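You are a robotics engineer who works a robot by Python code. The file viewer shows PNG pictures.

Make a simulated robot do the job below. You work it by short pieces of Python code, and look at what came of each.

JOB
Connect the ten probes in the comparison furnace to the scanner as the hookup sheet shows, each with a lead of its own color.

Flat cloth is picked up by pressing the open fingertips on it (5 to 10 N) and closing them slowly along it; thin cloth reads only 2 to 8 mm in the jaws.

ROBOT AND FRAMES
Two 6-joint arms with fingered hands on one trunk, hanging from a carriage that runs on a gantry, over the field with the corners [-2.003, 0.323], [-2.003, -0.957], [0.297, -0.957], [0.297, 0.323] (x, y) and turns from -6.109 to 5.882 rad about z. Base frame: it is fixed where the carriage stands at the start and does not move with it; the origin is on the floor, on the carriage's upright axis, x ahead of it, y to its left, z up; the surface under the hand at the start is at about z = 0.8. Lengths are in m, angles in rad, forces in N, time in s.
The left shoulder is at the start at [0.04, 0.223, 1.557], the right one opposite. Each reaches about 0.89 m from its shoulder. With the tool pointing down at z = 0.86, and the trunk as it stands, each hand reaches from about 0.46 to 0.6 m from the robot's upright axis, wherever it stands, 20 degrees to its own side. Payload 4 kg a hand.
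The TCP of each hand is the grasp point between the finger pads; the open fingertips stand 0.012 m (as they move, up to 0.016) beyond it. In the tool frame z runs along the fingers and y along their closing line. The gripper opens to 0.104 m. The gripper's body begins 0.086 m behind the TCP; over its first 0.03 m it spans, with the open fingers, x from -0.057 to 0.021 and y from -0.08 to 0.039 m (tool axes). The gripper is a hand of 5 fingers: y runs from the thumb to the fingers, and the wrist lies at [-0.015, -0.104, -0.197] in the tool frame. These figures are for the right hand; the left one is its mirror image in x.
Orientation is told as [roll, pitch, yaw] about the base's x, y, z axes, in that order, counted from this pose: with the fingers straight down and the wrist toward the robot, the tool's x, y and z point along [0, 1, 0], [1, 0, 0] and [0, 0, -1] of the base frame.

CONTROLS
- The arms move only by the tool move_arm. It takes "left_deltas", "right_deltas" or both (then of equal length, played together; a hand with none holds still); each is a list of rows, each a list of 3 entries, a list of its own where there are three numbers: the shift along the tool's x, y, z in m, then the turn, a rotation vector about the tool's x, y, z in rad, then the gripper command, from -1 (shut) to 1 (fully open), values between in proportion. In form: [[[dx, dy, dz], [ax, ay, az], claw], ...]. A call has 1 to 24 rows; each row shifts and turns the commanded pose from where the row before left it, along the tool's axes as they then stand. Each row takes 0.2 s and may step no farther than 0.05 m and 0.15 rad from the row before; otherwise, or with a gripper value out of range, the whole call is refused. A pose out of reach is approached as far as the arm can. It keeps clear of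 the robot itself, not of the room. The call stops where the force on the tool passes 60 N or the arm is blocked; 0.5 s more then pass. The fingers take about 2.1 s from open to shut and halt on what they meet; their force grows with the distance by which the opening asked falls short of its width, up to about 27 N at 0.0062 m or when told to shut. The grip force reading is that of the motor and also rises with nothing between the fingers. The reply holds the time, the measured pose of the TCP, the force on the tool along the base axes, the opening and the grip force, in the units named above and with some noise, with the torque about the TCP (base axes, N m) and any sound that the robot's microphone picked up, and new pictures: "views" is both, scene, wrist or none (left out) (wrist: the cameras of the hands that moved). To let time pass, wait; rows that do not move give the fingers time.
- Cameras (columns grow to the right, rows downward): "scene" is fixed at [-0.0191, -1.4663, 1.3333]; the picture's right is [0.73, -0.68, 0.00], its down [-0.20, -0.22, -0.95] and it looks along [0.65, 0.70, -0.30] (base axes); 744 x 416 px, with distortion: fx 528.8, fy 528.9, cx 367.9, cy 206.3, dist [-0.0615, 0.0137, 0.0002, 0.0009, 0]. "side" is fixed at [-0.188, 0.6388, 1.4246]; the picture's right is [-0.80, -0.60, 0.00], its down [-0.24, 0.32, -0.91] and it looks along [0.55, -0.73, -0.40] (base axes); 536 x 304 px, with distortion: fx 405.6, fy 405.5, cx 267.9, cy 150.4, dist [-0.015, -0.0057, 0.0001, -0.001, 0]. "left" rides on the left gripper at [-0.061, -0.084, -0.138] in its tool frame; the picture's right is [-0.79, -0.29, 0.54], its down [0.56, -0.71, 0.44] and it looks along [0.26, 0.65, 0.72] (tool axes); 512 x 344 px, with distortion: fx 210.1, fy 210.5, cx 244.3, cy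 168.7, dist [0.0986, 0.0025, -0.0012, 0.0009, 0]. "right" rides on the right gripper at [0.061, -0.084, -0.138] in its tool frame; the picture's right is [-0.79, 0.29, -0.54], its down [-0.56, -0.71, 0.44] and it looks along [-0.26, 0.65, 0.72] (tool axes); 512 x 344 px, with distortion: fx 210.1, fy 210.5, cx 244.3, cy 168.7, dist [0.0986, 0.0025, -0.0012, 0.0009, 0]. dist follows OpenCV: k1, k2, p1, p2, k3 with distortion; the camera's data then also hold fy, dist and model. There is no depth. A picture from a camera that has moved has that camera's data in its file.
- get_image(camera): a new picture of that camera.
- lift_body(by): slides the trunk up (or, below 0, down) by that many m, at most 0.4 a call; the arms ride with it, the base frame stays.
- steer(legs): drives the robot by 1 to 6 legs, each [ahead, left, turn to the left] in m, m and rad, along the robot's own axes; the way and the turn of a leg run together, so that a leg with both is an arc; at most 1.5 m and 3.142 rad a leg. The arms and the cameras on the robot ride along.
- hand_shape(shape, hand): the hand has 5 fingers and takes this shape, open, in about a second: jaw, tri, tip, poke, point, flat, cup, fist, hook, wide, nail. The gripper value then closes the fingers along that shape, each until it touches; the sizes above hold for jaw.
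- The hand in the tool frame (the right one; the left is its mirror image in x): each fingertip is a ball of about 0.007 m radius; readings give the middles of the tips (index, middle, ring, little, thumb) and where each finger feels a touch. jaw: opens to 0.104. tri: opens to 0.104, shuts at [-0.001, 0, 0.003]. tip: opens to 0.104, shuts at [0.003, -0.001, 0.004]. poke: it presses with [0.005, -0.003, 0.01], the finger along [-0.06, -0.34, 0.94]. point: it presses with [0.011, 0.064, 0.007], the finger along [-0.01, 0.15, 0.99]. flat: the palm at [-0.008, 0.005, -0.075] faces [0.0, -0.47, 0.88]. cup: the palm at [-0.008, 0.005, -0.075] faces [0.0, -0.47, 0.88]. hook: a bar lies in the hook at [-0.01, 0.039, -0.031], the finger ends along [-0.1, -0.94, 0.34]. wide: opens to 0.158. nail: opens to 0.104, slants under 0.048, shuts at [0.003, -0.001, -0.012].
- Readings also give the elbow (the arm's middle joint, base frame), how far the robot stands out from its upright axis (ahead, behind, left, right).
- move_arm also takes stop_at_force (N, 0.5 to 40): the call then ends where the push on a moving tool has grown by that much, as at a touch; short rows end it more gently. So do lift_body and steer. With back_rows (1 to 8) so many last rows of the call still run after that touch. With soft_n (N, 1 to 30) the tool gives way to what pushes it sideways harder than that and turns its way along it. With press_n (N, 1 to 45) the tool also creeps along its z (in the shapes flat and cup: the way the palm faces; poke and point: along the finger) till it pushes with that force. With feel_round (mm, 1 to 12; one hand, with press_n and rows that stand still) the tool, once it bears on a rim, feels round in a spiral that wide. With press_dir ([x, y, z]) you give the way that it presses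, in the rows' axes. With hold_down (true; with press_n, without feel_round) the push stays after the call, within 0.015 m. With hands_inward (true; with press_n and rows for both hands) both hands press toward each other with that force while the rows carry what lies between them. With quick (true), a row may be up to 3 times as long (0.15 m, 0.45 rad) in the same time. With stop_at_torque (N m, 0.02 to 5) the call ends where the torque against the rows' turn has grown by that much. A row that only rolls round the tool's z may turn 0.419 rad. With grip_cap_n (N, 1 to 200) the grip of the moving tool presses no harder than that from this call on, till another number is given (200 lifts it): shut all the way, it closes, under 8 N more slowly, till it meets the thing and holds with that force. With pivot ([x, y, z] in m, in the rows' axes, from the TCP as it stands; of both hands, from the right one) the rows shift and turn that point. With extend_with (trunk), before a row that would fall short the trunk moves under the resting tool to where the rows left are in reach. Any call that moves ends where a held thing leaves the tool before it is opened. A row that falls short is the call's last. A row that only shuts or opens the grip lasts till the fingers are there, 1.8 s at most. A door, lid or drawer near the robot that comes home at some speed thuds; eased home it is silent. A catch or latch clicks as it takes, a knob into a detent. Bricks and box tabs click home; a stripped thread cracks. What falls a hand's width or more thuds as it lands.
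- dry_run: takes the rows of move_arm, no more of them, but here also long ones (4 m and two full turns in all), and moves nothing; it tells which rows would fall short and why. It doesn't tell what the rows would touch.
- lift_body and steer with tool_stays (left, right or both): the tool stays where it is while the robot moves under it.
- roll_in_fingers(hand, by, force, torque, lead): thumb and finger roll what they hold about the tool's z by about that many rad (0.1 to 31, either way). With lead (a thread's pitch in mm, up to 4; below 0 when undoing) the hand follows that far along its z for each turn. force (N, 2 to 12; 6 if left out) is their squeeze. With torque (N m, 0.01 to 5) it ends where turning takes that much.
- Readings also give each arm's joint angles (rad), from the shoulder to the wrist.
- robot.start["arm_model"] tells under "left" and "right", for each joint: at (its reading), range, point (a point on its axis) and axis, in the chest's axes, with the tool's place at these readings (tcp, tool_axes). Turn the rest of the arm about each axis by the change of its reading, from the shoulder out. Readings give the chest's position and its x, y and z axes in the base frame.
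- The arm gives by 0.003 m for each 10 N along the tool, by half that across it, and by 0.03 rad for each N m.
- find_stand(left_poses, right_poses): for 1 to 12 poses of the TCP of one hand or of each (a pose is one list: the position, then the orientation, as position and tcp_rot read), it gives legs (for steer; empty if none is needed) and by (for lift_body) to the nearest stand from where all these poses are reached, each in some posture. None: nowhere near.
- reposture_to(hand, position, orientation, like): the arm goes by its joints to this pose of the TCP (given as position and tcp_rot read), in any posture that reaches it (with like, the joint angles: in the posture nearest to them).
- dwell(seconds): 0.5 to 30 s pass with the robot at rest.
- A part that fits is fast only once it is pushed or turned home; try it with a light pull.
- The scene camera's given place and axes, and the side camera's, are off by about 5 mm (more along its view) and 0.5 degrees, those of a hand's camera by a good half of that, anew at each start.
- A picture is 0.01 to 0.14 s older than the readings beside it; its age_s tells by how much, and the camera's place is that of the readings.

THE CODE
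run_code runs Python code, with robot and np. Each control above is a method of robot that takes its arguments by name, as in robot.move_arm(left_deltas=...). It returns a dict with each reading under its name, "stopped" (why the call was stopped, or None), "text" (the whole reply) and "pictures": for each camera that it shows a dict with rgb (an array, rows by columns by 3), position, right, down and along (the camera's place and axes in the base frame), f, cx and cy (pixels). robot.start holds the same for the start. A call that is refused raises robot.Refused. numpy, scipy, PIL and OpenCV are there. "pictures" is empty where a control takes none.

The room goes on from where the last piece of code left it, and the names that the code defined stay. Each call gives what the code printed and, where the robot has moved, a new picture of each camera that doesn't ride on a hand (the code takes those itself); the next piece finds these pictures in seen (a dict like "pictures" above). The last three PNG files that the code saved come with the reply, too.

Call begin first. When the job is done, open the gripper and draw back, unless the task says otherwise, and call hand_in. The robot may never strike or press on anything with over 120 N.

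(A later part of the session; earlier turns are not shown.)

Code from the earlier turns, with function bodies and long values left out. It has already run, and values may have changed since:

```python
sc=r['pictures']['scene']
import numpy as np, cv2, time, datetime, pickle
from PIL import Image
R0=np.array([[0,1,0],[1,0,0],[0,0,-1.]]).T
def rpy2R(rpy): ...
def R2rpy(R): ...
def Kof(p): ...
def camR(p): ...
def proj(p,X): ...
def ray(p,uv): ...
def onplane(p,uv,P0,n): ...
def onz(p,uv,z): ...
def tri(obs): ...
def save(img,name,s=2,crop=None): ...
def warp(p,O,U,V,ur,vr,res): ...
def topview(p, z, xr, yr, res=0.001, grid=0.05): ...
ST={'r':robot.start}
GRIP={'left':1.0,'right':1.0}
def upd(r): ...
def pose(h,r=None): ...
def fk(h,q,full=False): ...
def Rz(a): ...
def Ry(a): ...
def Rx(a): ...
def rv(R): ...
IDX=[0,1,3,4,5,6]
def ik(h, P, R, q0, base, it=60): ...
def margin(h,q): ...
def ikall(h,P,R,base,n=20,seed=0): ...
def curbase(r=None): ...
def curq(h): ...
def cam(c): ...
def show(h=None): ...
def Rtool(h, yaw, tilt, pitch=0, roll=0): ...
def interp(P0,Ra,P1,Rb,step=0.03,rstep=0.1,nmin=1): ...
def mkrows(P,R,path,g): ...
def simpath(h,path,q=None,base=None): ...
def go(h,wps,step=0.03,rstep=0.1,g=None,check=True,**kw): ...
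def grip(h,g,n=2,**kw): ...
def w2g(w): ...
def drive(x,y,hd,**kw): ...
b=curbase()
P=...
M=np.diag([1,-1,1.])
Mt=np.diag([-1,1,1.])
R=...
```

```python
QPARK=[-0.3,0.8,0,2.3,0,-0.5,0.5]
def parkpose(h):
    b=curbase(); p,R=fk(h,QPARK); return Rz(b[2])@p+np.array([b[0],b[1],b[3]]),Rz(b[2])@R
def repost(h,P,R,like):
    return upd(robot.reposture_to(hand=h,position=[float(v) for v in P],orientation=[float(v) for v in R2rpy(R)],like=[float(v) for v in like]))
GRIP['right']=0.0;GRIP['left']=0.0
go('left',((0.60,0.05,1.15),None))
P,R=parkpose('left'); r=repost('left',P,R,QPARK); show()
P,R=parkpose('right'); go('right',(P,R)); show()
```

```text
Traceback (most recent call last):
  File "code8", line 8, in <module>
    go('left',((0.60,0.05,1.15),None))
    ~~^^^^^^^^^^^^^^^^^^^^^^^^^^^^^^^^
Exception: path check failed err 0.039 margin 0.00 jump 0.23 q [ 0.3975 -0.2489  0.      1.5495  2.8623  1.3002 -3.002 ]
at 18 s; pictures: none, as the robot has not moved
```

```python
for tgt in [(0.6228,-0.018,1.03),(0.66,-0.018,1.08),(0.70,-0.018,1.12),(0.68,0.03,1.10),(0.65,-0.04,1.08)]:
    P,R=pose('left'); print(tgt,simpath('left',interp(P,R,np.array(tgt),R)))
```

```text
(0.6228, -0.018, 1.03) (array([ 0.5175, -0.3044,  0.    ,  0.9607,  2.7393,  0.8674, -2.9144]), np.float64(0.00016490920622831915), np.float64(0.08754416742757787), np.float64(0.1793140009852383))
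(0.66, -0.018, 1.08) (array([ 0.6504, -0.2972,  0.    ,  0.905 ,  2.7698,  0.9438, -2.9164]), np.float64(5.1826399685008724e-05), np.float64(0.08554631062608609), np.float64(0.0983110202126729))
(0.7, -0.018, 1.12) (array([ 0.8425, -0.2774,  0.    ,  0.7016,  2.7994,  0.9348, -2.8787]), np.float64(2.790272055452818e-05), np.float64(0.06292127659548052), np.float64(0.05960827219999554))
(0.68, 0.03, 1.1) (array([ 0.6792, -0.21  ,  0.    ,  0.9421,  2.8623,  0.9913, -2.9948]), np.float64(0.009598677100213844), np.float64(0.0), np.float64(0.10568540435362817))
(0.65, -0.04, 1.08) (array([ 0.6335, -0.3412,  0.    ,  0.9172,  2.7156,  0.9491, -2.8888]), np.float64(5.0776021595209294e-05), np.float64(0.06026592695315447), np.float64(0.1016479764920254))
at 18 s; pictures: none, as the robot has not moved
```

```python
go('left',((0.68,-0.018,1.10),None)); show('left')
P,R=parkpose('left'); r=repost('left',P,R,QPARK); show('left')
P,R=parkpose('right'); go('right',(P,R)); show()
save(cam('left'),'l.png')
```

```text
left P [0.678, -0.0184, 1.1018] rpy [0.002, 0.001, 0.0] F [-0.3, -0.6, -0.5] w 0.0518 gf 3.5 q [0.738, -0.29, 0.0, 0.826, 2.786, 0.953, -2.902]
base [ 0.0007 -0.0018 -0.      1.5569] t 21.0
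left P [0.4989, 0.3405, 1.3422] rpy [0.357, -0.748, -0.455] F [0.5, -0.4, -0.1] w 0.0508 gf 0.1 q [-0.288, 0.782, 0.0, 2.306, 0.033, -0.515, 0.459]
base [ 0.0007 -0.0018 -0.      1.5571] t 25.8
Traceback (most recent call last):
  File "code10", line 4, in <module>
    P,R=parkpose('right'); go('right',(P,R)); show()
                           ~~^^^^^^^^^^^^^^^
Exception: path check failed err 0.007 margin 0.21 jump 0.32 q [-0.301   0.8016  0.      2.2997 -0.0017 -0.4986  0.5029]
at 26 s; pictures: scene, side
```

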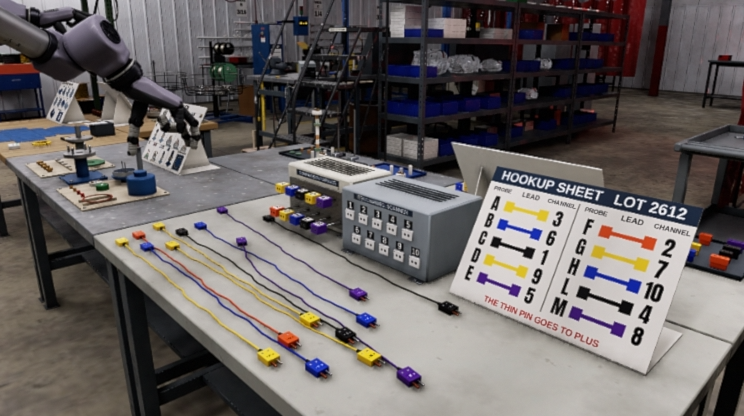

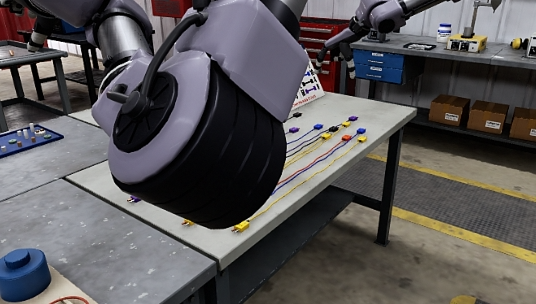

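```python
lib4=r'''
QPARK=[-0.3,0.8,0,2.3,0,-0.5,0.5]
def fkw(h,q,b=None):
    b=curbase() if b is None else b
    p,R=fk(h,q); return Rz(b[2])@p+np.array([b[0],b[1],b[3]]),Rz(b[2])@R
def goq(h,q1,g=None,P1=None,R1=None,zmin=None,step=0.04,rstep=0.12):
    q0=curq(h); q1=np.array(q1,float); n=max(2,int(np.ceil(np.abs(q1-q0).max()/0.01)))
    Pm,Rm=pose(h); Pf,Rf=fkw(h,q0); dP=Pm-Pf
    full=[fkw(h,q0+(q1-q0)*k/n) for k in range(1,n+1)]
    full=[(p+dP*(1-(k+1)/n),r) for k,(p,r) in enumerate(full)]
    if zmin is not None and min(p[2] for p,r in full)<zmin: raise Exception('goq dips to %.3f'%min(p[2] for p,r in full))
    wps=[];lp,lr=Pm,Rm
    for k,(p,r) in enumerate(full):
        if k==n-1 or np.linalg.norm(full[k+1][0]-lp)>step or np.linalg.norm(rv(lr.T@full[k+1][1]))>rstep: wps.append((p,r)); lp,lr=p,r
    if P1 is not None: wps[-1]=(np.array(P1,float),R1)
    return go(h,wps,step=0.049,rstep=0.148,g=g,check=False)
def gopose(h,P,R,qhint=None,**kw):
    q,e=ik(h,P,R,curq(h) if qhint is None else qhint,curbase(),200)
    if e>1e-3: raise Exception('no ik %.3f %s'%(e,q))
    return goq(h,q,P1=P,R1=R,**kw)
def park(h): return goq(h,QPARK)
def lift_to(z,**kw):
    d=z-curbase()[3]
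    if abs(d)>0.002: return upd(robot.lift_body(by=float(d),**kw))
def repost(h,P,R,like):
    return upd(robot.reposture_to(hand=h,position=[float(v) for v in P],orientation=[float(v) for v in R2rpy(R)],like=[float(v) for v in like]))
'''
open('lib4.py','w').write(lib4); exec(lib4)
park('right'); show()
r=drive(0.22,0.12,0); show(); print(r['text'][-400:])
save(cam('right'),'r.png')
```

```text
left P [0.4989, 0.3406, 1.342] rpy [0.356, -0.752, -0.454] F [0.1, 0.0, 0.2] w 0.0508 gf 0.0 q [-0.286, 0.782, 0.0, 2.306, 0.033, -0.513, 0.459]
right P [0.4975, -0.3441, 1.3439] rpy [-0.362, -0.751, 0.453] F [-0.4, 0.6, 1.0] w 0.0519 gf 0.0 q [-0.314, 0.833, 0.0, 2.292, -0.044, -0.48, 0.567]
base [ 0.0007 -0.0018 -0.      1.5571] t 30.3
left P [0.7153, 0.4591, 1.3407] rpy [0.354, -0.748, -0.455] F [-0.3, 0.6, -0.3] w 0.0508 gf 0.2 q [-0.29, 0.784, 0.0, 2.306, 0.03, -0.511, 0.463]
right P [0.7116, -0.2268, 1.3432] rpy [-0.362, -0.752, 0.451] F [-0.2, 0.7, 0.2] w 0.0519 gf 0.1 q [-0.316, 0.831, 0.0, 2.29, -0.044, -0.478, 0.567]
base [ 0.2141  0.1215 -0.003   1.5569] t 32.3
01, -0.0606], [-0.0001, -0.0331, 0.0026]]
right_joint angles: [-0.316, 0.831, 0.0, 2.29, -0.044, -0.478, 0.567]
right_elbow: [0.2111, -0.3529, 1.3254]
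trunk travel left (down, up): [-0.73, 0.07]
robot x, y, heading: [0.2141, 0.1215, -0.003]
stands out: [0.538, 0.094, 0.547, 0.558]
chest position: [0.2139, 0.1195, 1.5569]
chest axes: [[1.0, -0.0025, 0.0001], [0.0025, 1.0, 0.0], [-0.0001, 0.0, 1.0]]
at 32 s; pictures: scene, side, r.png
```

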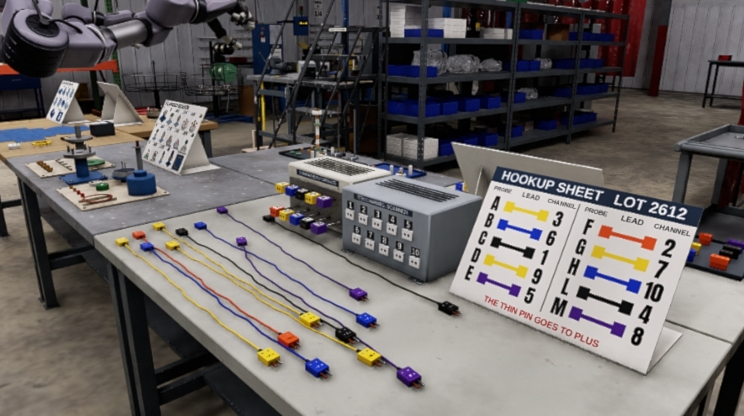

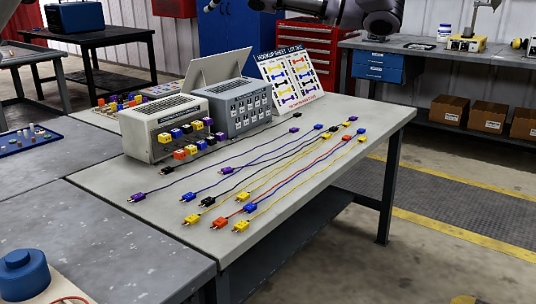

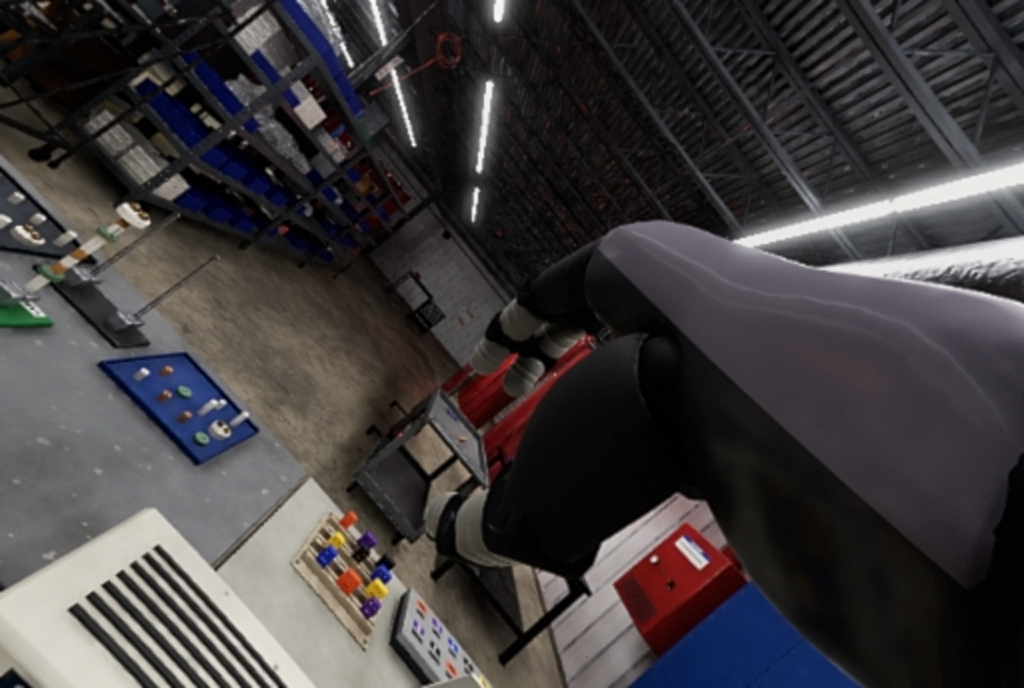

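```python
lift_to(1.42); 
b=curbase()
d2r=np.radians
for P,yaw,t in [((0.68,-0.2,0.90),0,45),((0.70,-0.28,0.88),0,45),((0.70,-0.36,0.88),0,45),((0.66,-0.3,0.88),45,35),((0.62,-0.3,0.88),90,0)]:
    q,e=ik('right',P,Rtool('right',d2r(yaw),d2r(t)),[0.23,-0.05,0,1.2,-0.74,-1.26,1.84],b,200); 
    p,R,pts,ax=fk('right',q,True)
    print(P,yaw,t,q,round(e,4),'elbow z',pts[3][2]+b[3],'wrist z',pts[5][2]+b[3])
```

```text
(0.68, -0.2, 0.9) 0 45 [-0.1796 -0.1098  0.      1.5219 -1.0714 -0.8303  2.343 ] 0.0 elbow z 1.0780069365813372 wrist z 1.0288023470785095
(0.7, -0.28, 0.88) 0 45 [-0.1089  0.0916  0.      1.3865 -0.9109 -0.7762  2.4   ] 0.0 elbow z 1.0760273055161662 wrist z 1.0088026055390953
(0.7, -0.36, 0.88) 0 45 [-0.0964  0.2703  0.      1.3229 -0.7481 -0.7119  2.4154] 0.0 elbow z 1.086972679180113 wrist z 1.0088058869192618
(0.66, -0.3, 0.88) 45 35 [-0.2853  0.4439  0.      1.6368  0.1803 -0.5083  1.1936] 0.0 elbow z 1.1132595195277604 wrist z 1.0329271479485378
(0.62, -0.3, 0.88) 90 0 [-0.2759  0.5152  0.      1.7921  0.4085 -0.8477  0.1447] 0.0 elbow z 1.1236047539983551 wrist z 1.0772134773453832
at 35 s; pictures: scene, side
```

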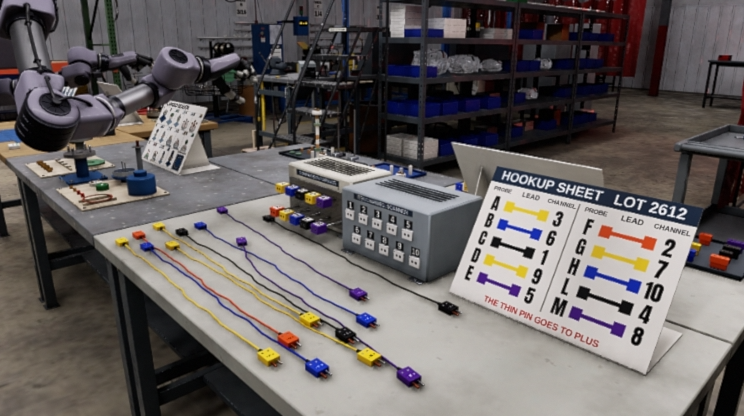

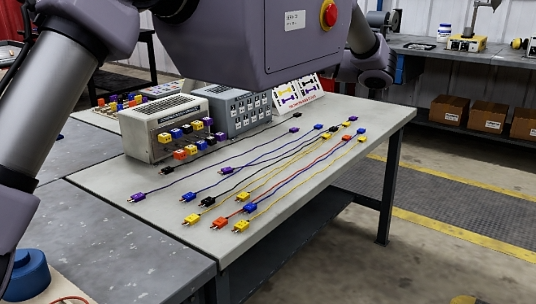

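```python
VIEWS={}
QI=[0.0,0.1,0,1.4,-0.8,-1.0,2.0]
def snap(name,h):
    p=cam(h); p['cam']=h; p['tcp']=pose(h); VIEWS[name]=p; return p
gopose('right',(0.66,-0.25,1.0),Rtool('right',0,d2r(40)),QI,zmin=0.97,g=0.3); show('right')
go('right',((0.70,-0.25,0.88),Rtool('right',0,d2r(45)))); show('right')
save(snap('f1','right'),'a.png',2.5)
go('right',((0.72,-0.33,0.88),Rtool('right',0,d2r(45)))); show('right')
save(snap('f2','right'),'b.png',2.5)
go('right',((0.72,-0.42,0.88),Rtool('right',0,d2r(45)))); show('right')
save(snap('f3','right'),'c.png',2.5)
```

```text
right P [0.6597, -0.2514, 0.9989] rpy [0.699, 0.002, -1.565] F [0.4, -0.2, -0.4] w 0.0646 gf 0.1 q [-0.192, -0.016, 0.0, 1.939, -0.723, -1.154, 1.895]
base [0.2154 0.1206 0.     1.42  ] t 38.4
right P [0.6997, -0.2489, 0.8799] rpy [0.788, -0.002, -1.577] F [-0.2, 0.1, -0.5] w 0.0646 gf 0.0 q [-0.105, 0.017, 0.0, 1.384, -0.993, -0.789, 2.414]
base [0.2154 0.1206 0.     1.42  ] t 39.8
right P [0.7223, -0.3306, 0.8809] rpy [0.788, -0.001, -1.575] F [-0.3, 0.2, 0.5] w 0.0647 gf 0.1 q [-0.033, 0.192, 0.0, 1.288, -0.813, -0.733, 2.398]
base [0.2154 0.1206 0.     1.4199] t 40.8
right P [0.7177, -0.4188, 0.8803] rpy [0.777, 0.002, -1.56] F [-0.8, -0.2, -0.5] w 0.0647 gf 0.0 q [-0.014, 0.374, 0.0, 1.183, -0.639, -0.623, 2.386]
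base [0.2154 0.1206 0.     1.4199] t 41.9
at 42 s; pictures: scene, side, a.png, b.png, c.png
```

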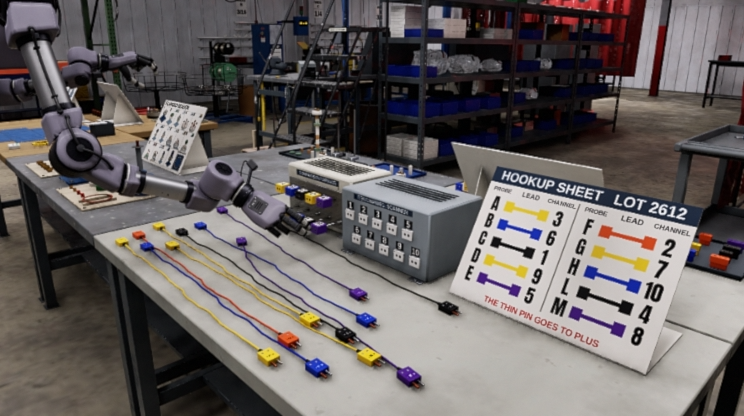

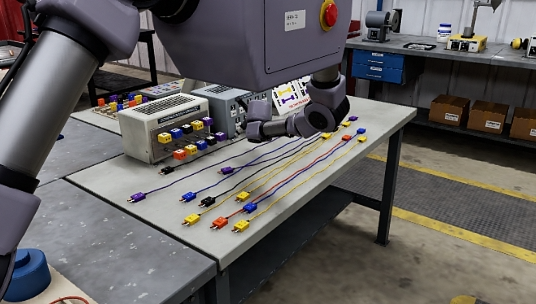

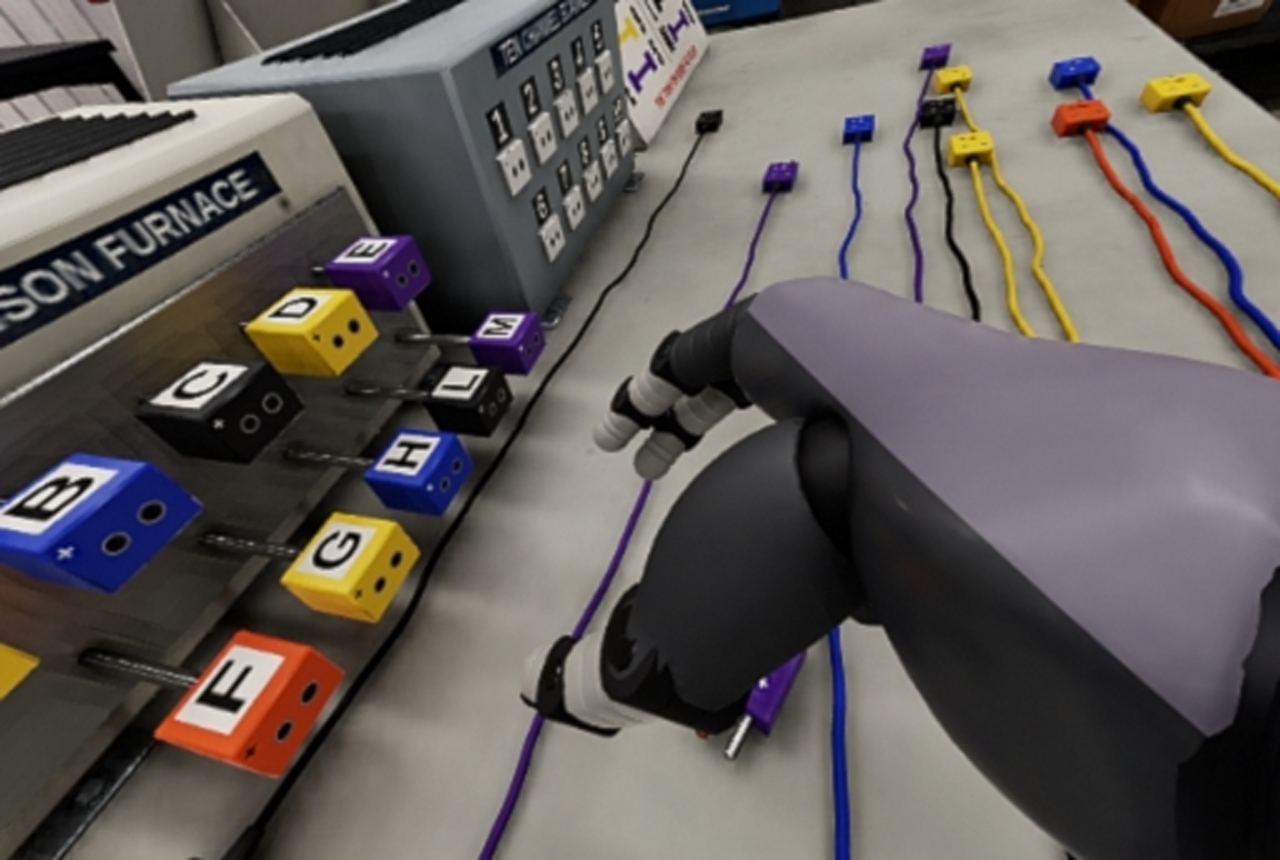

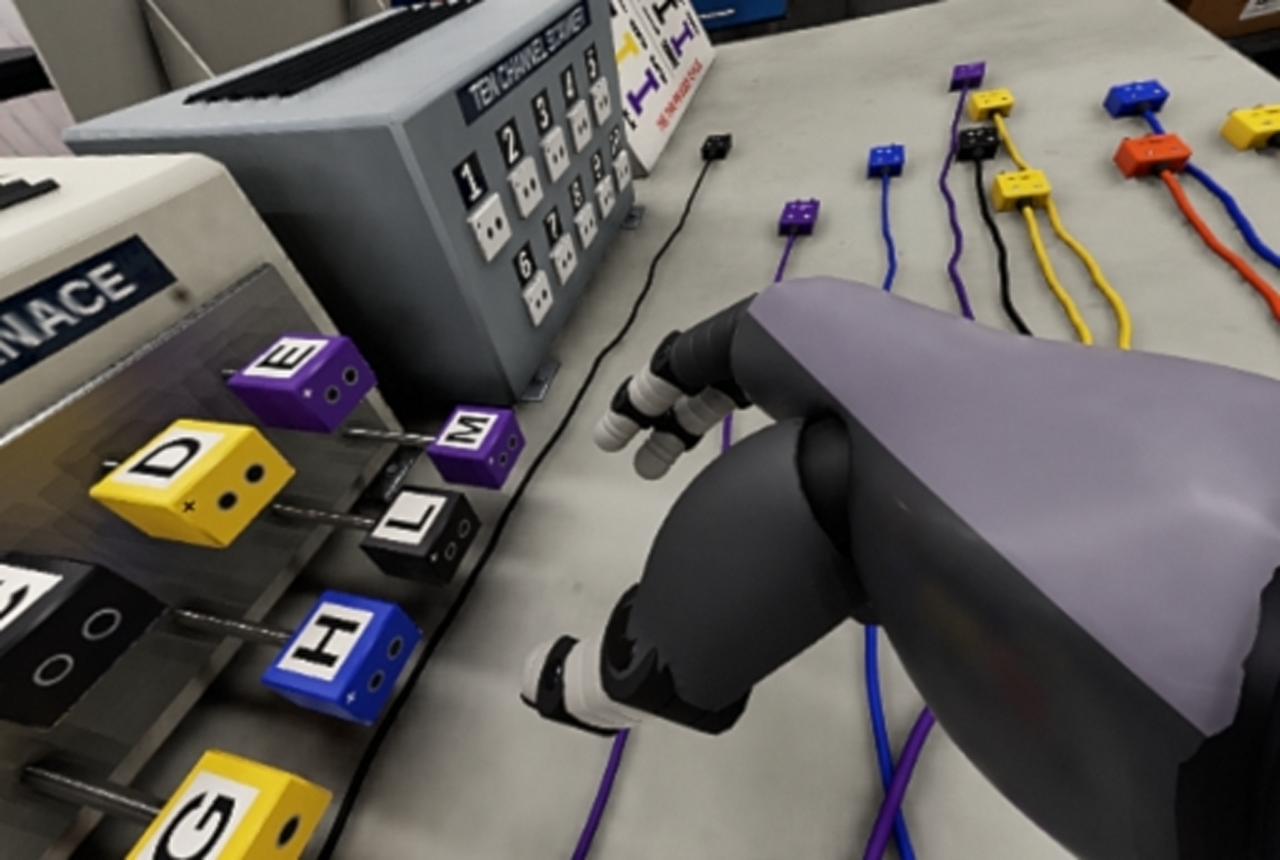

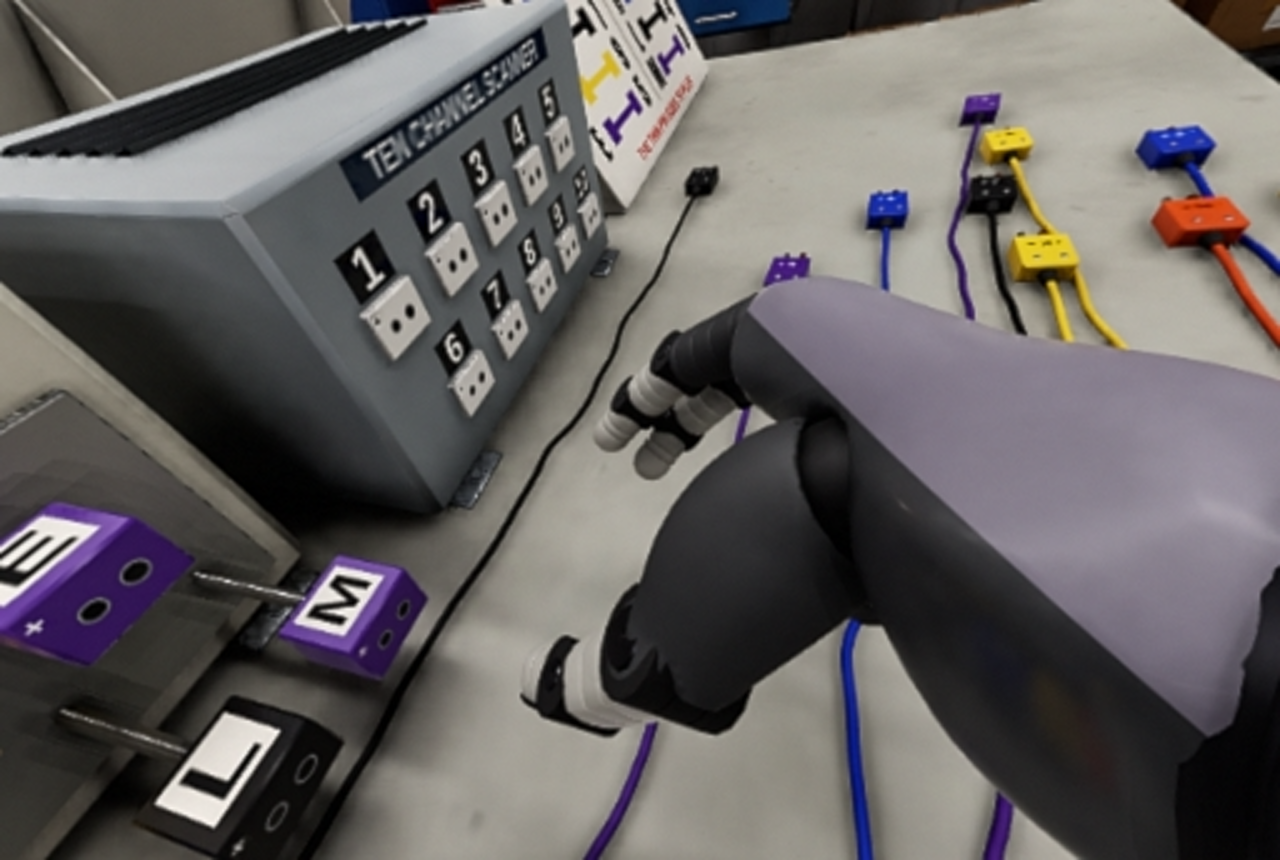

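```python
def RT(yaw,t,pitch=0,roll=0,h='right'): return Rtool(h,d2r(yaw),d2r(t),d2r(pitch),d2r(roll))
go('right',((0.70,-0.42,0.87),RT(35,50))); snap('f4','right')
go('right',((0.70,-0.32,0.87),RT(35,50))); snap('f5','right')
go('right',((0.70,-0.22,0.87),RT(35,50))); snap('f6','right')
go('right',((0.70,-0.17,0.88),RT(10,45))); snap('f7','right')
go('right',((0.68,-0.17,0.87),Ry(-0.45)@RT(80,10))); snap('f8','right')
go('right',((0.68,-0.30,0.87),Ry(-0.45)@RT(80,10))); snap('f9','right')
go('right',((0.68,-0.42,0.87),Ry(-0.45)@RT(80,10))); snap('f10','right')
go('right',((0.70,-0.36,0.88),RT(0,20))); 
go('right',((0.75,-0.34,0.87),RT(0,15))); snap('f11','right')
go('right',((0.75,-0.24,0.87),RT(0,15))); snap('f12','right')
go('right',((0.68,-0.24,0.92),RT(0,20)))
def mosaic(ims,name,cols=2,s=1.5):
    ims=[cv2.resize(np.ascontiguousarray(i['rgb'] if isinstance(i,dict) else i),None,fx=s,fy=s,interpolation=cv2.INTER_CUBIC) for i in ims]
    H=max(i.shape[0] for i in ims);W=max(i.shape[1] for i in ims); n=len(ims); rows=(n+cols-1)//cols
    a=np.zeros((rows*H,cols*W,3),np.uint8)
    for k,i in enumerate(ims): a[(k//cols)*H:(k//cols)*H+i.shape[0],(k%cols)*W:(k%cols)*W+i.shape[1]]=i
    Image.fromarray(a).save(name)
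mosaic([VIEWS['f%d'%k] for k in (4,5,6,7)],'a.png'); mosaic([VIEWS['f%d'%k] for k in (8,9,10,11,12)],'b.png')
show('right')
```

```text
Traceback (most recent call last):
  File "code14", line 5, in <module>
    go('right',((0.70,-0.22,0.87),RT(35,50))); snap('f6','right')
    ~~^^^^^^^^^^^^^^^^^^^^^^^^^^^^^^^^^^^^^^^
Exception: path check failed err 0.042 margin 0.00 jump 1.31 q [-0.2095  0.1719  0.      1.4786 -0.3153 -0.2749  1.6561]
at 45 s; pictures: scene, side
```

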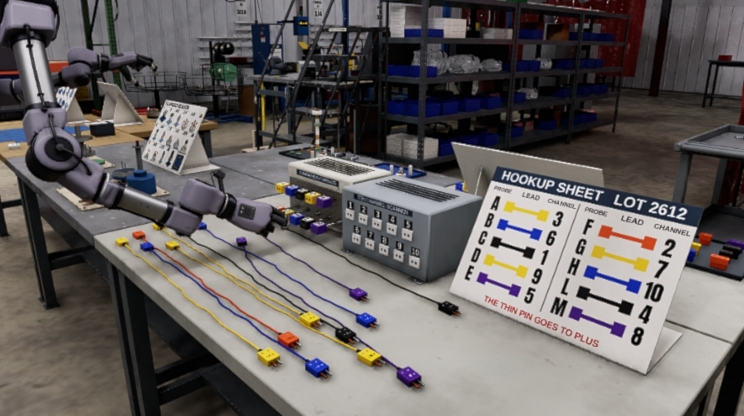

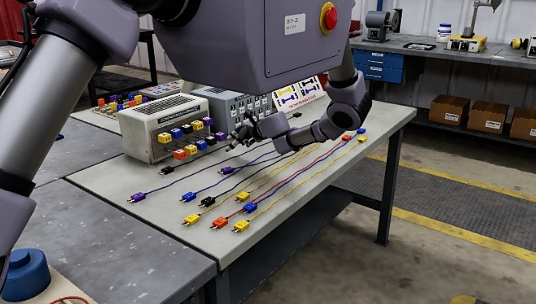

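```python
show('right')
def chk(h,wps):
    P,R=pose(h); q=curq(h)
    for p,r in wps:
        p=np.array(p,float); path=interp(P,R,p,r,0.02,0.06); q,me,mm,mj=simpath(h,path,q); print(p,np.round(q[IDX],2),'err %.4f marg %.2f jump %.2f'%(me,mm,mj)); P,R=p,r
chk('right',[((0.70,-0.22,0.87),RT(25,40)),((0.70,-0.17,0.88),RT(10,42)),((0.68,-0.17,0.87),Ry(-0.25)@RT(80,10)),((0.68,-0.30,0.87),Ry(-0.25)@RT(80,10)),((0.68,-0.42,0.87),Ry(-0.25)@RT(80,10)),((0.70,-0.36,0.88),RT(0,20))])
```

```text
right P [0.7023, -0.3204, 0.8676] rpy [0.874, -0.01, -0.961] F [0.6, -0.9, -0.4] w 0.0647 gf 0.0 q [-0.169, 0.463, 0.0, 1.162, -1.11, 0.033, 2.723]
base [0.2154 0.1206 0.     1.4148] t 45.2
[ 0.7  -0.22  0.87] [-0.17  0.08  1.52 -0.56 -0.58  1.77] err 0.0624 marg 0.00 jump 1.28
[ 0.7  -0.17  0.88] [-0.14 -0.13  1.47 -1.   -0.73  2.16] err 0.0000 marg 0.28 jump 0.10
[ 0.68 -0.17  0.87] [-0.2   0.11  1.73  0.14 -0.61  0.23] err 0.0000 marg 0.29 jump 0.11
[ 0.68 -0.3   0.87] [-0.2   0.47  1.61  0.51 -0.49  0.22] err 0.0000 marg 0.57 jump 0.06
[ 0.68 -0.42  0.87] [-0.12  0.73  1.36  1.13 -0.41 -0.19] err 0.0000 marg 0.92 jump 0.13
[ 0.7  -0.36  0.88] [ 0.08  0.24  1.37 -0.45 -1.18  1.82] err 0.0000 marg 0.64 jump 0.17
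at 45 s; pictures: none, as the robot has not moved
```

```python
def mosaic(ims,name,cols=2,s=1.5):
    ims=[cv2.resize(np.ascontiguousarray(i['rgb'] if isinstance(i,dict) else i),None,fx=s,fy=s,interpolation=cv2.INTER_CUBIC) for i in ims]
    H=max(i.shape[0] for i in ims);W=max(i.shape[1] for i in ims); n=len(ims); rows=(n+cols-1)//cols
    a=np.zeros((rows*H,cols*W,3),np.uint8)
    for k,i in enumerate(ims): a[(k//cols)*H:(k//cols)*H+i.shape[0],(k%cols)*W:(k%cols)*W+i.shape[1]]=i
    Image.fromarray(a).save(name)
gopose('right',(0.70,-0.17,0.88),RT(10,42),QI,zmin=0.85); show('right'); snap('f7','right')
go('right',((0.68,-0.17,0.87),Ry(-0.25)@RT(80,10))); snap('f8','right')
go('right',((0.68,-0.30,0.87),Ry(-0.25)@RT(80,10))); snap('f9','right')
go('right',((0.68,-0.42,0.87),Ry(-0.25)@RT(80,10))); snap('f10','right')
go('right',((0.70,-0.36,0.88),RT(0,20))); 
go('right',((0.75,-0.34,0.87),RT(0,15))); snap('f11','right')
go('right',((0.75,-0.24,0.87),RT(0,15))); snap('f12','right')
go('right',((0.68,-0.24,0.92),RT(0,20)))
mosaic([VIEWS['f%d'%k] for k in (4,5,7,8)],'a.png'); mosaic([VIEWS['f%d'%k] for k in (9,10,11,12)],'b.png')
show('right')
```

```text
go: off by [ 0.0075 -0.1295 -0.0123] 0.41971152370778214
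time: 46.0
left_position: [0.7151, 0.4577, 1.2054]
left_tcp_rot: [0.354, -0.748, -0.457]
left_ft_force: [0.9, 0.2, 0.0]
left_ft_torque: [0.02, 0.03, 0.01]
left_grip_width: 0.0508
left_grip_force: 0.0
left_shape: tri
left_fingertips: [[-0.0094, 0.0331, 0.0035], [0.0105, 0.0329, 0.005], [0.0259, -0.00
right P [0.7075, -0.2995, 0.8677] rpy [0.887, -0.037, -1.01] F [0.0, 1.3, 0.3] w 0.0647 gf 0.2 q [-0.169, 0.407, 0.0, 1.196, -1.216, -0.051, 2.791]
base [0.2154 0.1206 0.     1.4142] t 46.0
Traceback (most recent call last):
  File "code16", line 9, in <module>
    go('right',((0.68,-0.17,0.87),Ry(-0.25)@RT(80,10))); snap('f8','right')
    ~~^^^^^^^^^^^^^^^^^^^^^^^^^^^^^^^^^^^^^^^^^^^^^^^^^
Exception: path check failed err 0.263 margin 0.00 jump 0.68 q [-0.1919  0.456   0.      1.5958 -2.6358  0.4865  3.002 ]
at 46 s; pictures: scene, side
```

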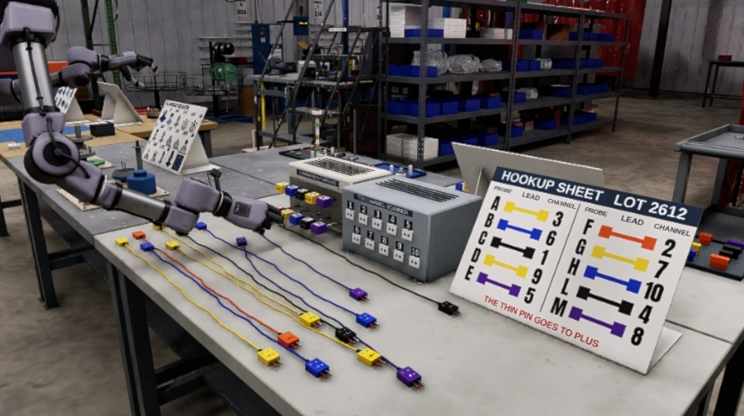

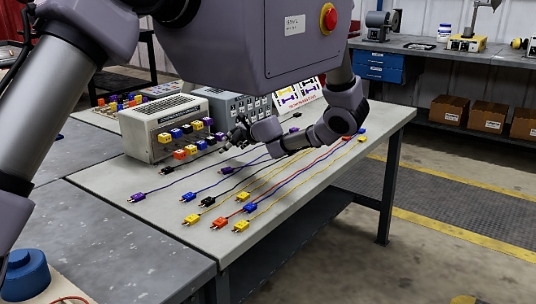

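```python
print(ST['r']['text']); print(ST['r'].keys())
```

```text
time: 46.0
left_position: [0.7151, 0.4577, 1.2054]
left_tcp_rot: [0.354, -0.748, -0.457]
left_ft_force: [0.9, 0.2, 0.0]
left_ft_torque: [0.02, 0.03, 0.01]
left_grip_width: 0.0508
left_grip_force: 0.0
left_shape: tri
left_fingertips: [[-0.0094, 0.0331, 0.0035], [0.0105, 0.0329, 0.005], [0.0259, -0.0074, -0.0555], [0.0424, -0.0092, -0.0621], [-0.0003, -0.0337, 0.0034]]
left_joint angles: [-0.288, 0.808, 0.0, 2.313, 0.019, -0.518, 0.496]
left_elbow: [0.2181, 0.593, 1.1764]
right_position: [0.7075, -0.2995, 0.8677]
right_tcp_rot: [0.887, -0.037, -1.01]
right_ft_force: [0.0, 1.3, 0.3]
right_ft_torque: [0.02, 0.05, -0.03]
right_grip_width: 0.0647
right_grip_force: 0.2
right_shape: tri
right_fingertips: [[0.0091, 0.041, 0.004], [-0.01, 0.0406, 0.0038], [-0.0261, -0.007, -0.0547], [-0.0418, -0.01, -0.0606], [0.0002, -0.0414, 0.0029]]
right_joint angles: [-0.169, 0.407, 0.0, 1.196, -1.216, -0.051, 2.791]
right_elbow: [0.2288, -0.2391, 1.0967]
right hand out of reach, approached as far as the arm can: row 1 (row 1: the arm can't take that pose from this posture; short by 0.018 m and 0.052 rad)
right joints allow a turn about the tool's z of: [0.0, 0.0]
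trunk travel left (down, up): [-0.588, 0.212]
robot x, y, heading: [0.2154, 0.1206, 0.0]
stands out: [0.538, 0.094, 0.553, 0.499]
chest position: [0.2151, 0.1194, 1.4142]
chest axes: [[1.0, -0.0025, 0.0], [0.0025, 1.0, 0.0002], [0.0, -0.0002, 1.0]]
dict_keys(['stopped', 'text', 'time', 'left_position', 'left_tcp_rot', 'left_ft_force', 'left_ft_torque', 'left_grip_width', 'left_grip_force', 'left_shape', 'left_fingertips', 'left_joint angles', 'left_elbow', 'right_position', 'right_tcp_rot', 'right_ft_force', 'right_ft_torque', 'right_grip_width', 'right_grip_force', 'right_shape', 'right_fingertips', 'right_joint angles', 'right_elbow', 'right hand out of reach, approached as far as the arm can', "right joints allow a turn about the tool's z of", 'trunk travel left (down, up)', 'robot x, y, heading', 'stands out', 'chest position', 'chest axes', 'pictures'])
at 46 s; pictures: none, as the robot has not moved
```

```python
lib5=r'''
def short(r): return [ (k,v) for k,v in r.items() if 'out of reach' in k]
def go(h,wps,step=0.03,rstep=0.1,g=None,check=True,**kw):
    if g is not None: GRIP[h]=g
    if isinstance(wps,tuple): wps=[wps]
    P,R=pose(h); path=[]; p0,r0=P,R
    for p,r in wps:
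        p=p0 if p is None else np.array(p,float); r=r0 if r is None else r
        path+=interp(p0,r0,p,r,step,rstep); p0,r0=p,r
    rows=mkrows(P,R,path,GRIP[h])
    if check:
        q=curq(h); b=curbase()
        for p,r in path:
            q2,e=ik(h,p,r,q,b)
            if e>0.006 or np.abs(q2-q).max()>0.6 or abs(q2[5])<0.15: raise Exception('path check failed err %.3f q %s at %s'%(e,q2,p))
            q=q2
    for i in range(0,len(rows),24):
        r=upd(robot.move_arm(**{h+'_deltas':rows[i:i+24]},**kw))
        if short(r): raise Exception(str(short(r)))
        if r['stopped']: break
    Pn,Rn=pose(h); e=np.linalg.norm(Pn-p0); er=np.linalg.norm(rv(Rn.T@r0))
    if (e>0.006 or er>0.04) and not r['stopped']: print('go: off by',Pn-p0,er)
    return r
def RT(yaw,t,pitch=0,roll=0,h='right'): return Rtool(h,np.radians(yaw),np.radians(t),np.radians(pitch),np.radians(roll))
d2r=np.radians
def mosaic(ims,name,cols=2,s=1.5):
    ims=[cv2.resize(np.ascontiguousarray(i['rgb'] if isinstance(i,dict) else i),None,fx=s,fy=s,interpolation=cv2.INTER_CUBIC) for i in ims]
    H=max(i.shape[0] for i in ims);W=max(i.shape[1] for i in ims); n=len(ims); rows=(n+cols-1)//cols
    a=np.zeros((rows*H,cols*W,3),np.uint8)
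    for k,i in enumerate(ims): a[(k//cols)*H:(k//cols)*H+i.shape[0],(k%cols)*W:(k%cols)*W+i.shape[1]]=i
    Image.fromarray(a).save(name)
'''
open('lib5.py','w').write(lib5); exec(lib5)
lift_to(1.60)
P=np.array([0.64,-0.2,1.08]); R=RT(10,35); q,e=ik('right',P,R,QI,curbase(),200); print(q,e)
repost('right',P,R,q); show('right')
lift_to(1.42); show('right')
go('right',((0.70,-0.17,0.88),RT(10,42))); snap('f7','right')
go('right',((0.68,-0.17,0.87),Ry(-0.25)@RT(80,10))); snap('f8','right')
go('right',((0.68,-0.30,0.87),Ry(-0.25)@RT(80,10))); snap('f9','right')
go('right',((0.68,-0.42,0.87),Ry(-0.25)@RT(80,10))); snap('f10','right')
go('right',((0.70,-0.36,0.88),RT(0,20))); 
go('right',((0.75,-0.34,0.87),RT(0,15))); snap('f11','right')
go('right',((0.75,-0.24,0.87),RT(0,15))); snap('f12','right')
go('right',((0.68,-0.24,0.92),RT(0,20)))
mosaic([VIEWS['f%d'%k] for k in (4,5,7,8)],'a.png'); mosaic([VIEWS['f%d'%k] for k in (9,10,11,12)],'b.png')
show('right')
```

```text
[-0.2758 -0.0935  0.      1.7195 -0.8098 -0.8743  1.9037] 1.3955786672420378e-05
right P [0.6409, -0.1992, 1.0796] rpy [0.615, 0.0, -1.394] F [0.0, -0.7, 0.1] w 0.0647 gf 0.1 q [-0.274, -0.098, 0.0, 1.719, -0.813, -0.871, 1.902]
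base [0.2154 0.1206 0.     1.5992] t 50.5
right P [0.6406, -0.2005, 0.9007] rpy [0.615, 0.0, -1.394] F [-0.1, 1.1, 0.1] w 0.0647 gf 0.0 q [-0.272, -0.096, 0.0, 1.707, -0.819, -0.864, 1.913]
base [0.2154 0.1206 0.     1.4221] t 53.2
right P [0.6813, -0.2415, 0.9198] rpy [0.35, -0.001, -1.574] F [-0.1, -0.1, -0.8] w 0.0647 gf 0.0 q [0.021, -0.045, 0.0, 1.588, -0.717, -1.323, 1.763]
base [0.2154 0.1206 0.     1.4221] t 67.6
at 68 s; pictures: scene, side, a.png, b.png
```

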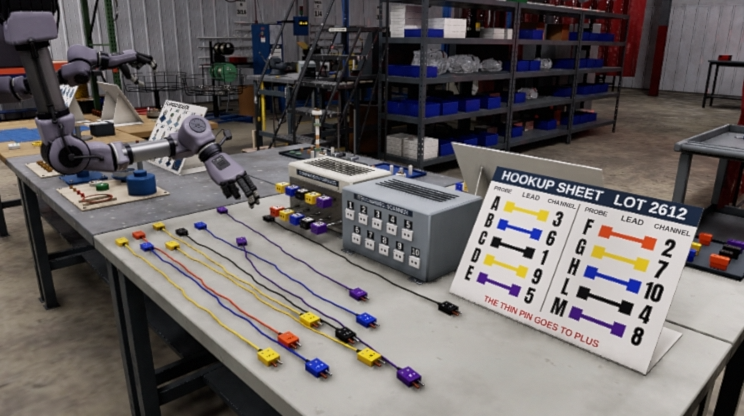

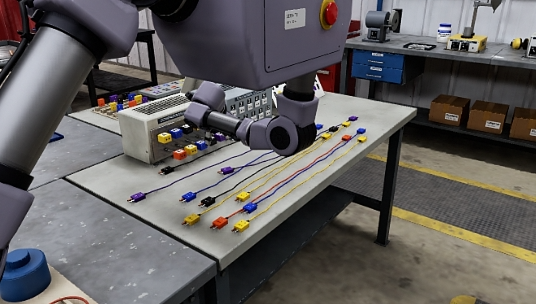

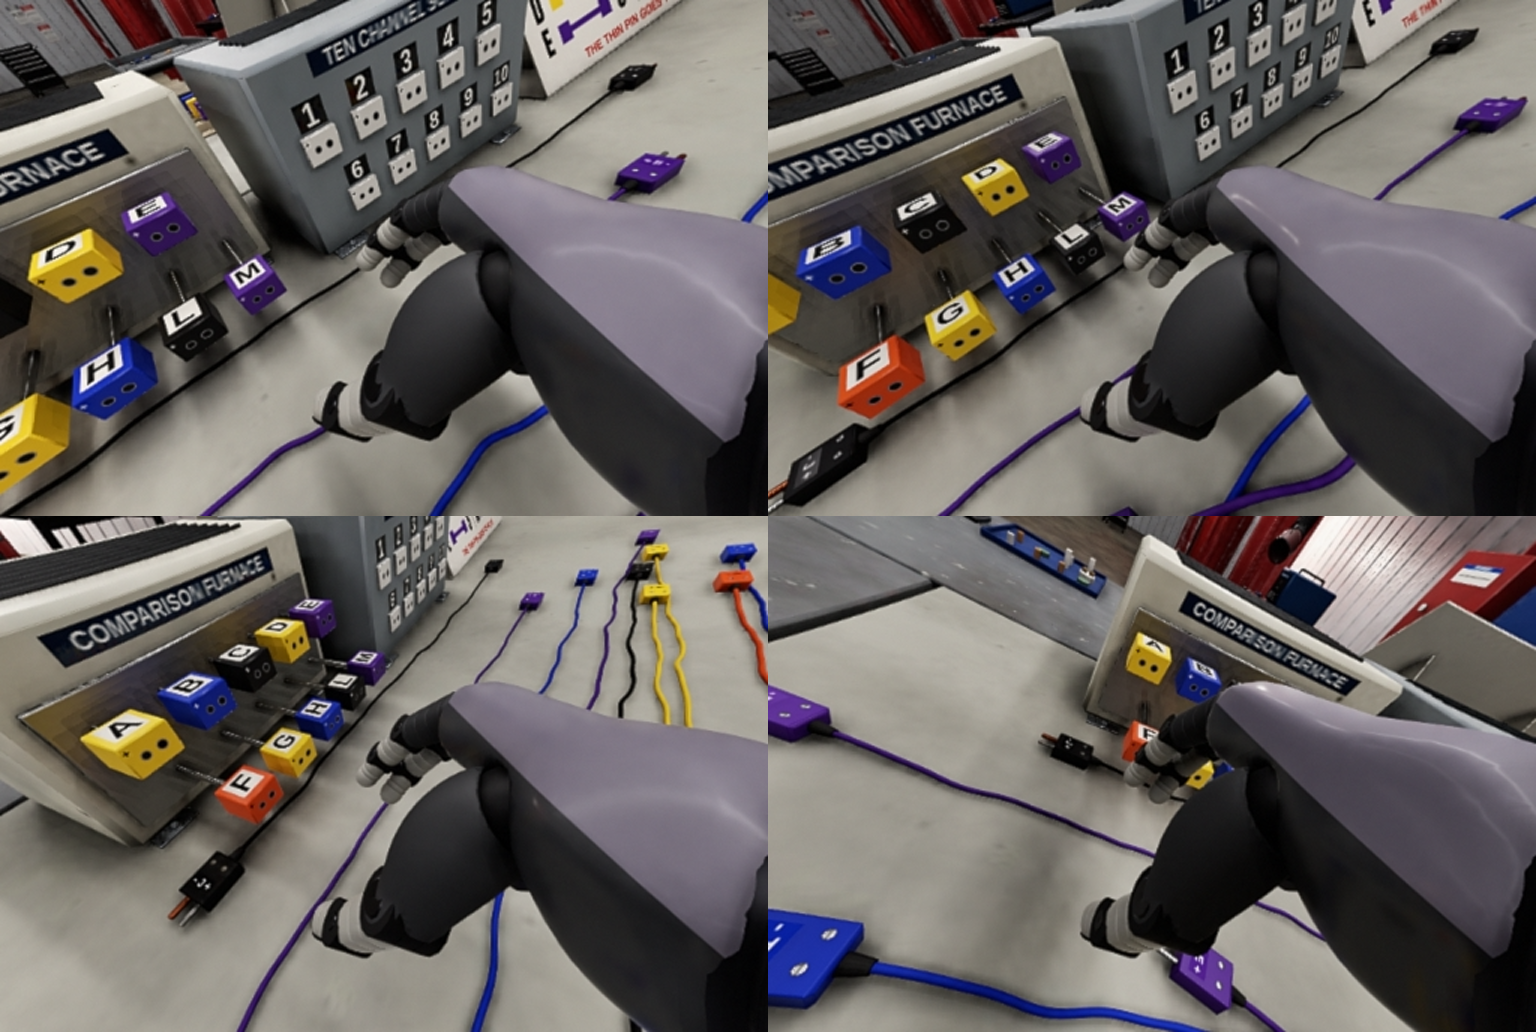

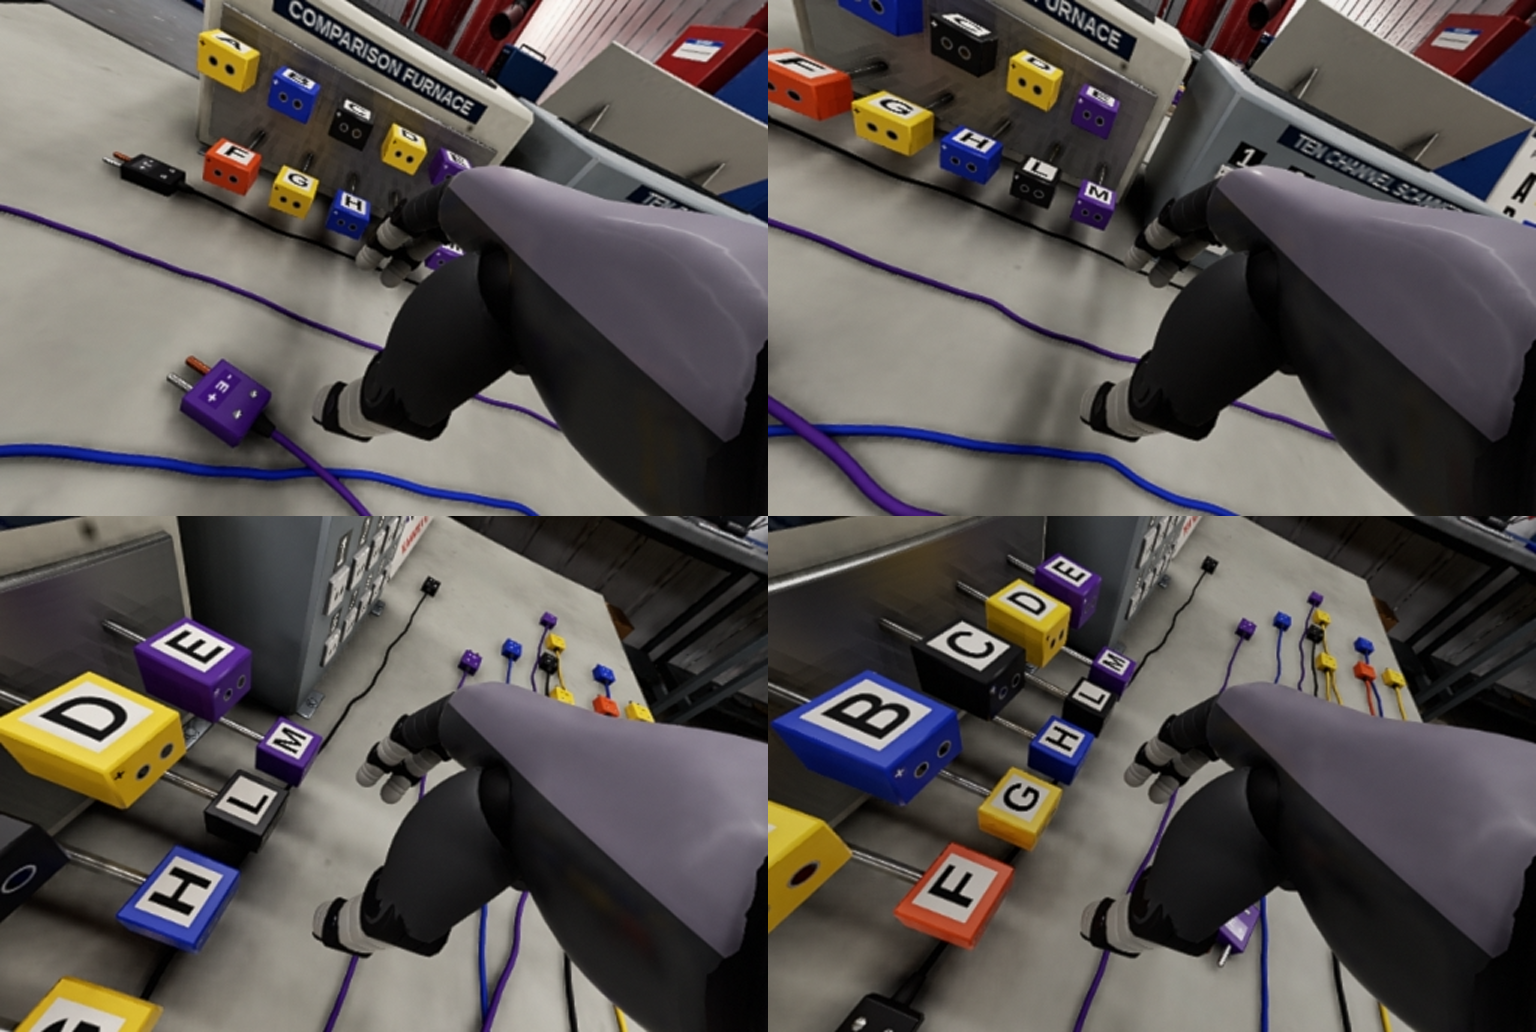

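```python
def px(uv,s,off=(0,0)): return (np.array(uv,float)-off+0.5)/s-0.5
clk={'f1':(2.5,(0,0),{'B':((117,543),(152,511)),'C':((250,423),(272,403)),'D':((339,342),(354,326)),'E':((401,279),(413,269)),'F':((284,730),(309,692)),'G':((381,584),(396,559)),'H':((446,484),(455,465)),'L':((485,409),(495,394)),'M':((526,352),(532,340))}),
'f9':(1.5,(0,0),{'A':((215,64),(229,70)),'B':((285,97),(297,104)),'C':((343,124),(354,131)),'D':((397,150),(408,156)),'F':((220,174),(233,180)),'G':((283,200),(294,206)),'H':((340,222),(351,228))}),
'f10':(1.5,(768,0),{'H':((959,157),(974,163)),'L':((1023,186),(1036,192)),'M':((1085,212),(1097,217)),'E':((1086,114),(1100,121)),'D':((1025,82),(1041,89)),'C':((947,43),(965,51)),'G':((874,128),(893,135))}),
'f7':(1.5,(0,516),{'A':((146,755),(163,744))}),
'f3':(2.5,(0,0),{'E':((93,610),(135,571)),'M':((385,638),(403,608)),'L':((277,817),(307,768))})}
SOCK={}
for k in 'ABCDEFGHLM':
    H=[]
    for j in (0,1):
        X,res=tri([(VIEWS[v],px(d[k][j],s,o)) for v,(s,o,d) in clk.items() if k in d]); H.append(X)
    SOCK[k]=(H[0]+H[1])/2; print(k,SOCK[k],H[0]-H[1],res)
def facepatch(p,c,w=0.02,hh=0.016,res=0.0004): return warp(p,c,[0,-1,0],[0,0,-1],(-w,w),(-hh,hh),res)
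vs=['f1','f2','f3','f4','f5','f7','f8','f9','f10','f11','f12']
mosaic([facepatch(VIEWS[v],SOCK[k]) for v in vs for k in 'ABCDEFGHLM'],'a.png',10,1.3)
```

```text
A [ 0.84   -0.1633  0.9032] [ 0.0032  0.0104 -0.0016] [[0.0, -0.1], [0.0, 0.1]]
B [ 0.8389 -0.2138  0.9039] [ 0.0019  0.0105 -0.0006] [[-0.1, -0.3], [-0.2, 0.1]]
C [ 0.8367 -0.2628  0.9056] [-0.0003  0.0107  0.0002] [[-1.0, -0.4], [0.6, 0.4], [-0.9, 0.3]]
D [ 0.8383 -0.3141  0.9052] [-0.0007  0.0115  0.0001] [[-1.5, -0.8], [0.9, 0.9], [-1.3, 0.4]]
E [ 0.8356 -0.3625  0.9052] [-0.001   0.0115  0.0008] [[0.0, 0.1], [-1.1, -0.1], [1.1, -2.2]]
F [ 0.7992 -0.1882  0.8419] [ 0.0013  0.0107 -0.0008] [[-0.0, -0.2], [-0.1, 0.0]]
G [ 0.7969 -0.2382  0.8437] [-0.0001  0.0104  0.0002] [[0.0, 0.4], [0.7, -1.0], [-0.5, 1.0]]
H [ 0.7972 -0.2886  0.8452] [-0.0003  0.0106  0.0003] [[-0.3, -0.3], [0.8, -1.7], [-1.1, 2.3]]
L [ 0.7967 -0.3361  0.8458] [ 0.0007  0.0111 -0.0003] [[1.4, 0.8], [0.1, -0.2], [-2.3, -0.7]]
M [ 0.7977 -0.3875  0.8437] [-0.0004  0.0112  0.0001] [[0.6, 0.4], [-0.6, -0.2], [-0.6, -1.4]]
at 68 s; pictures: a.png
```

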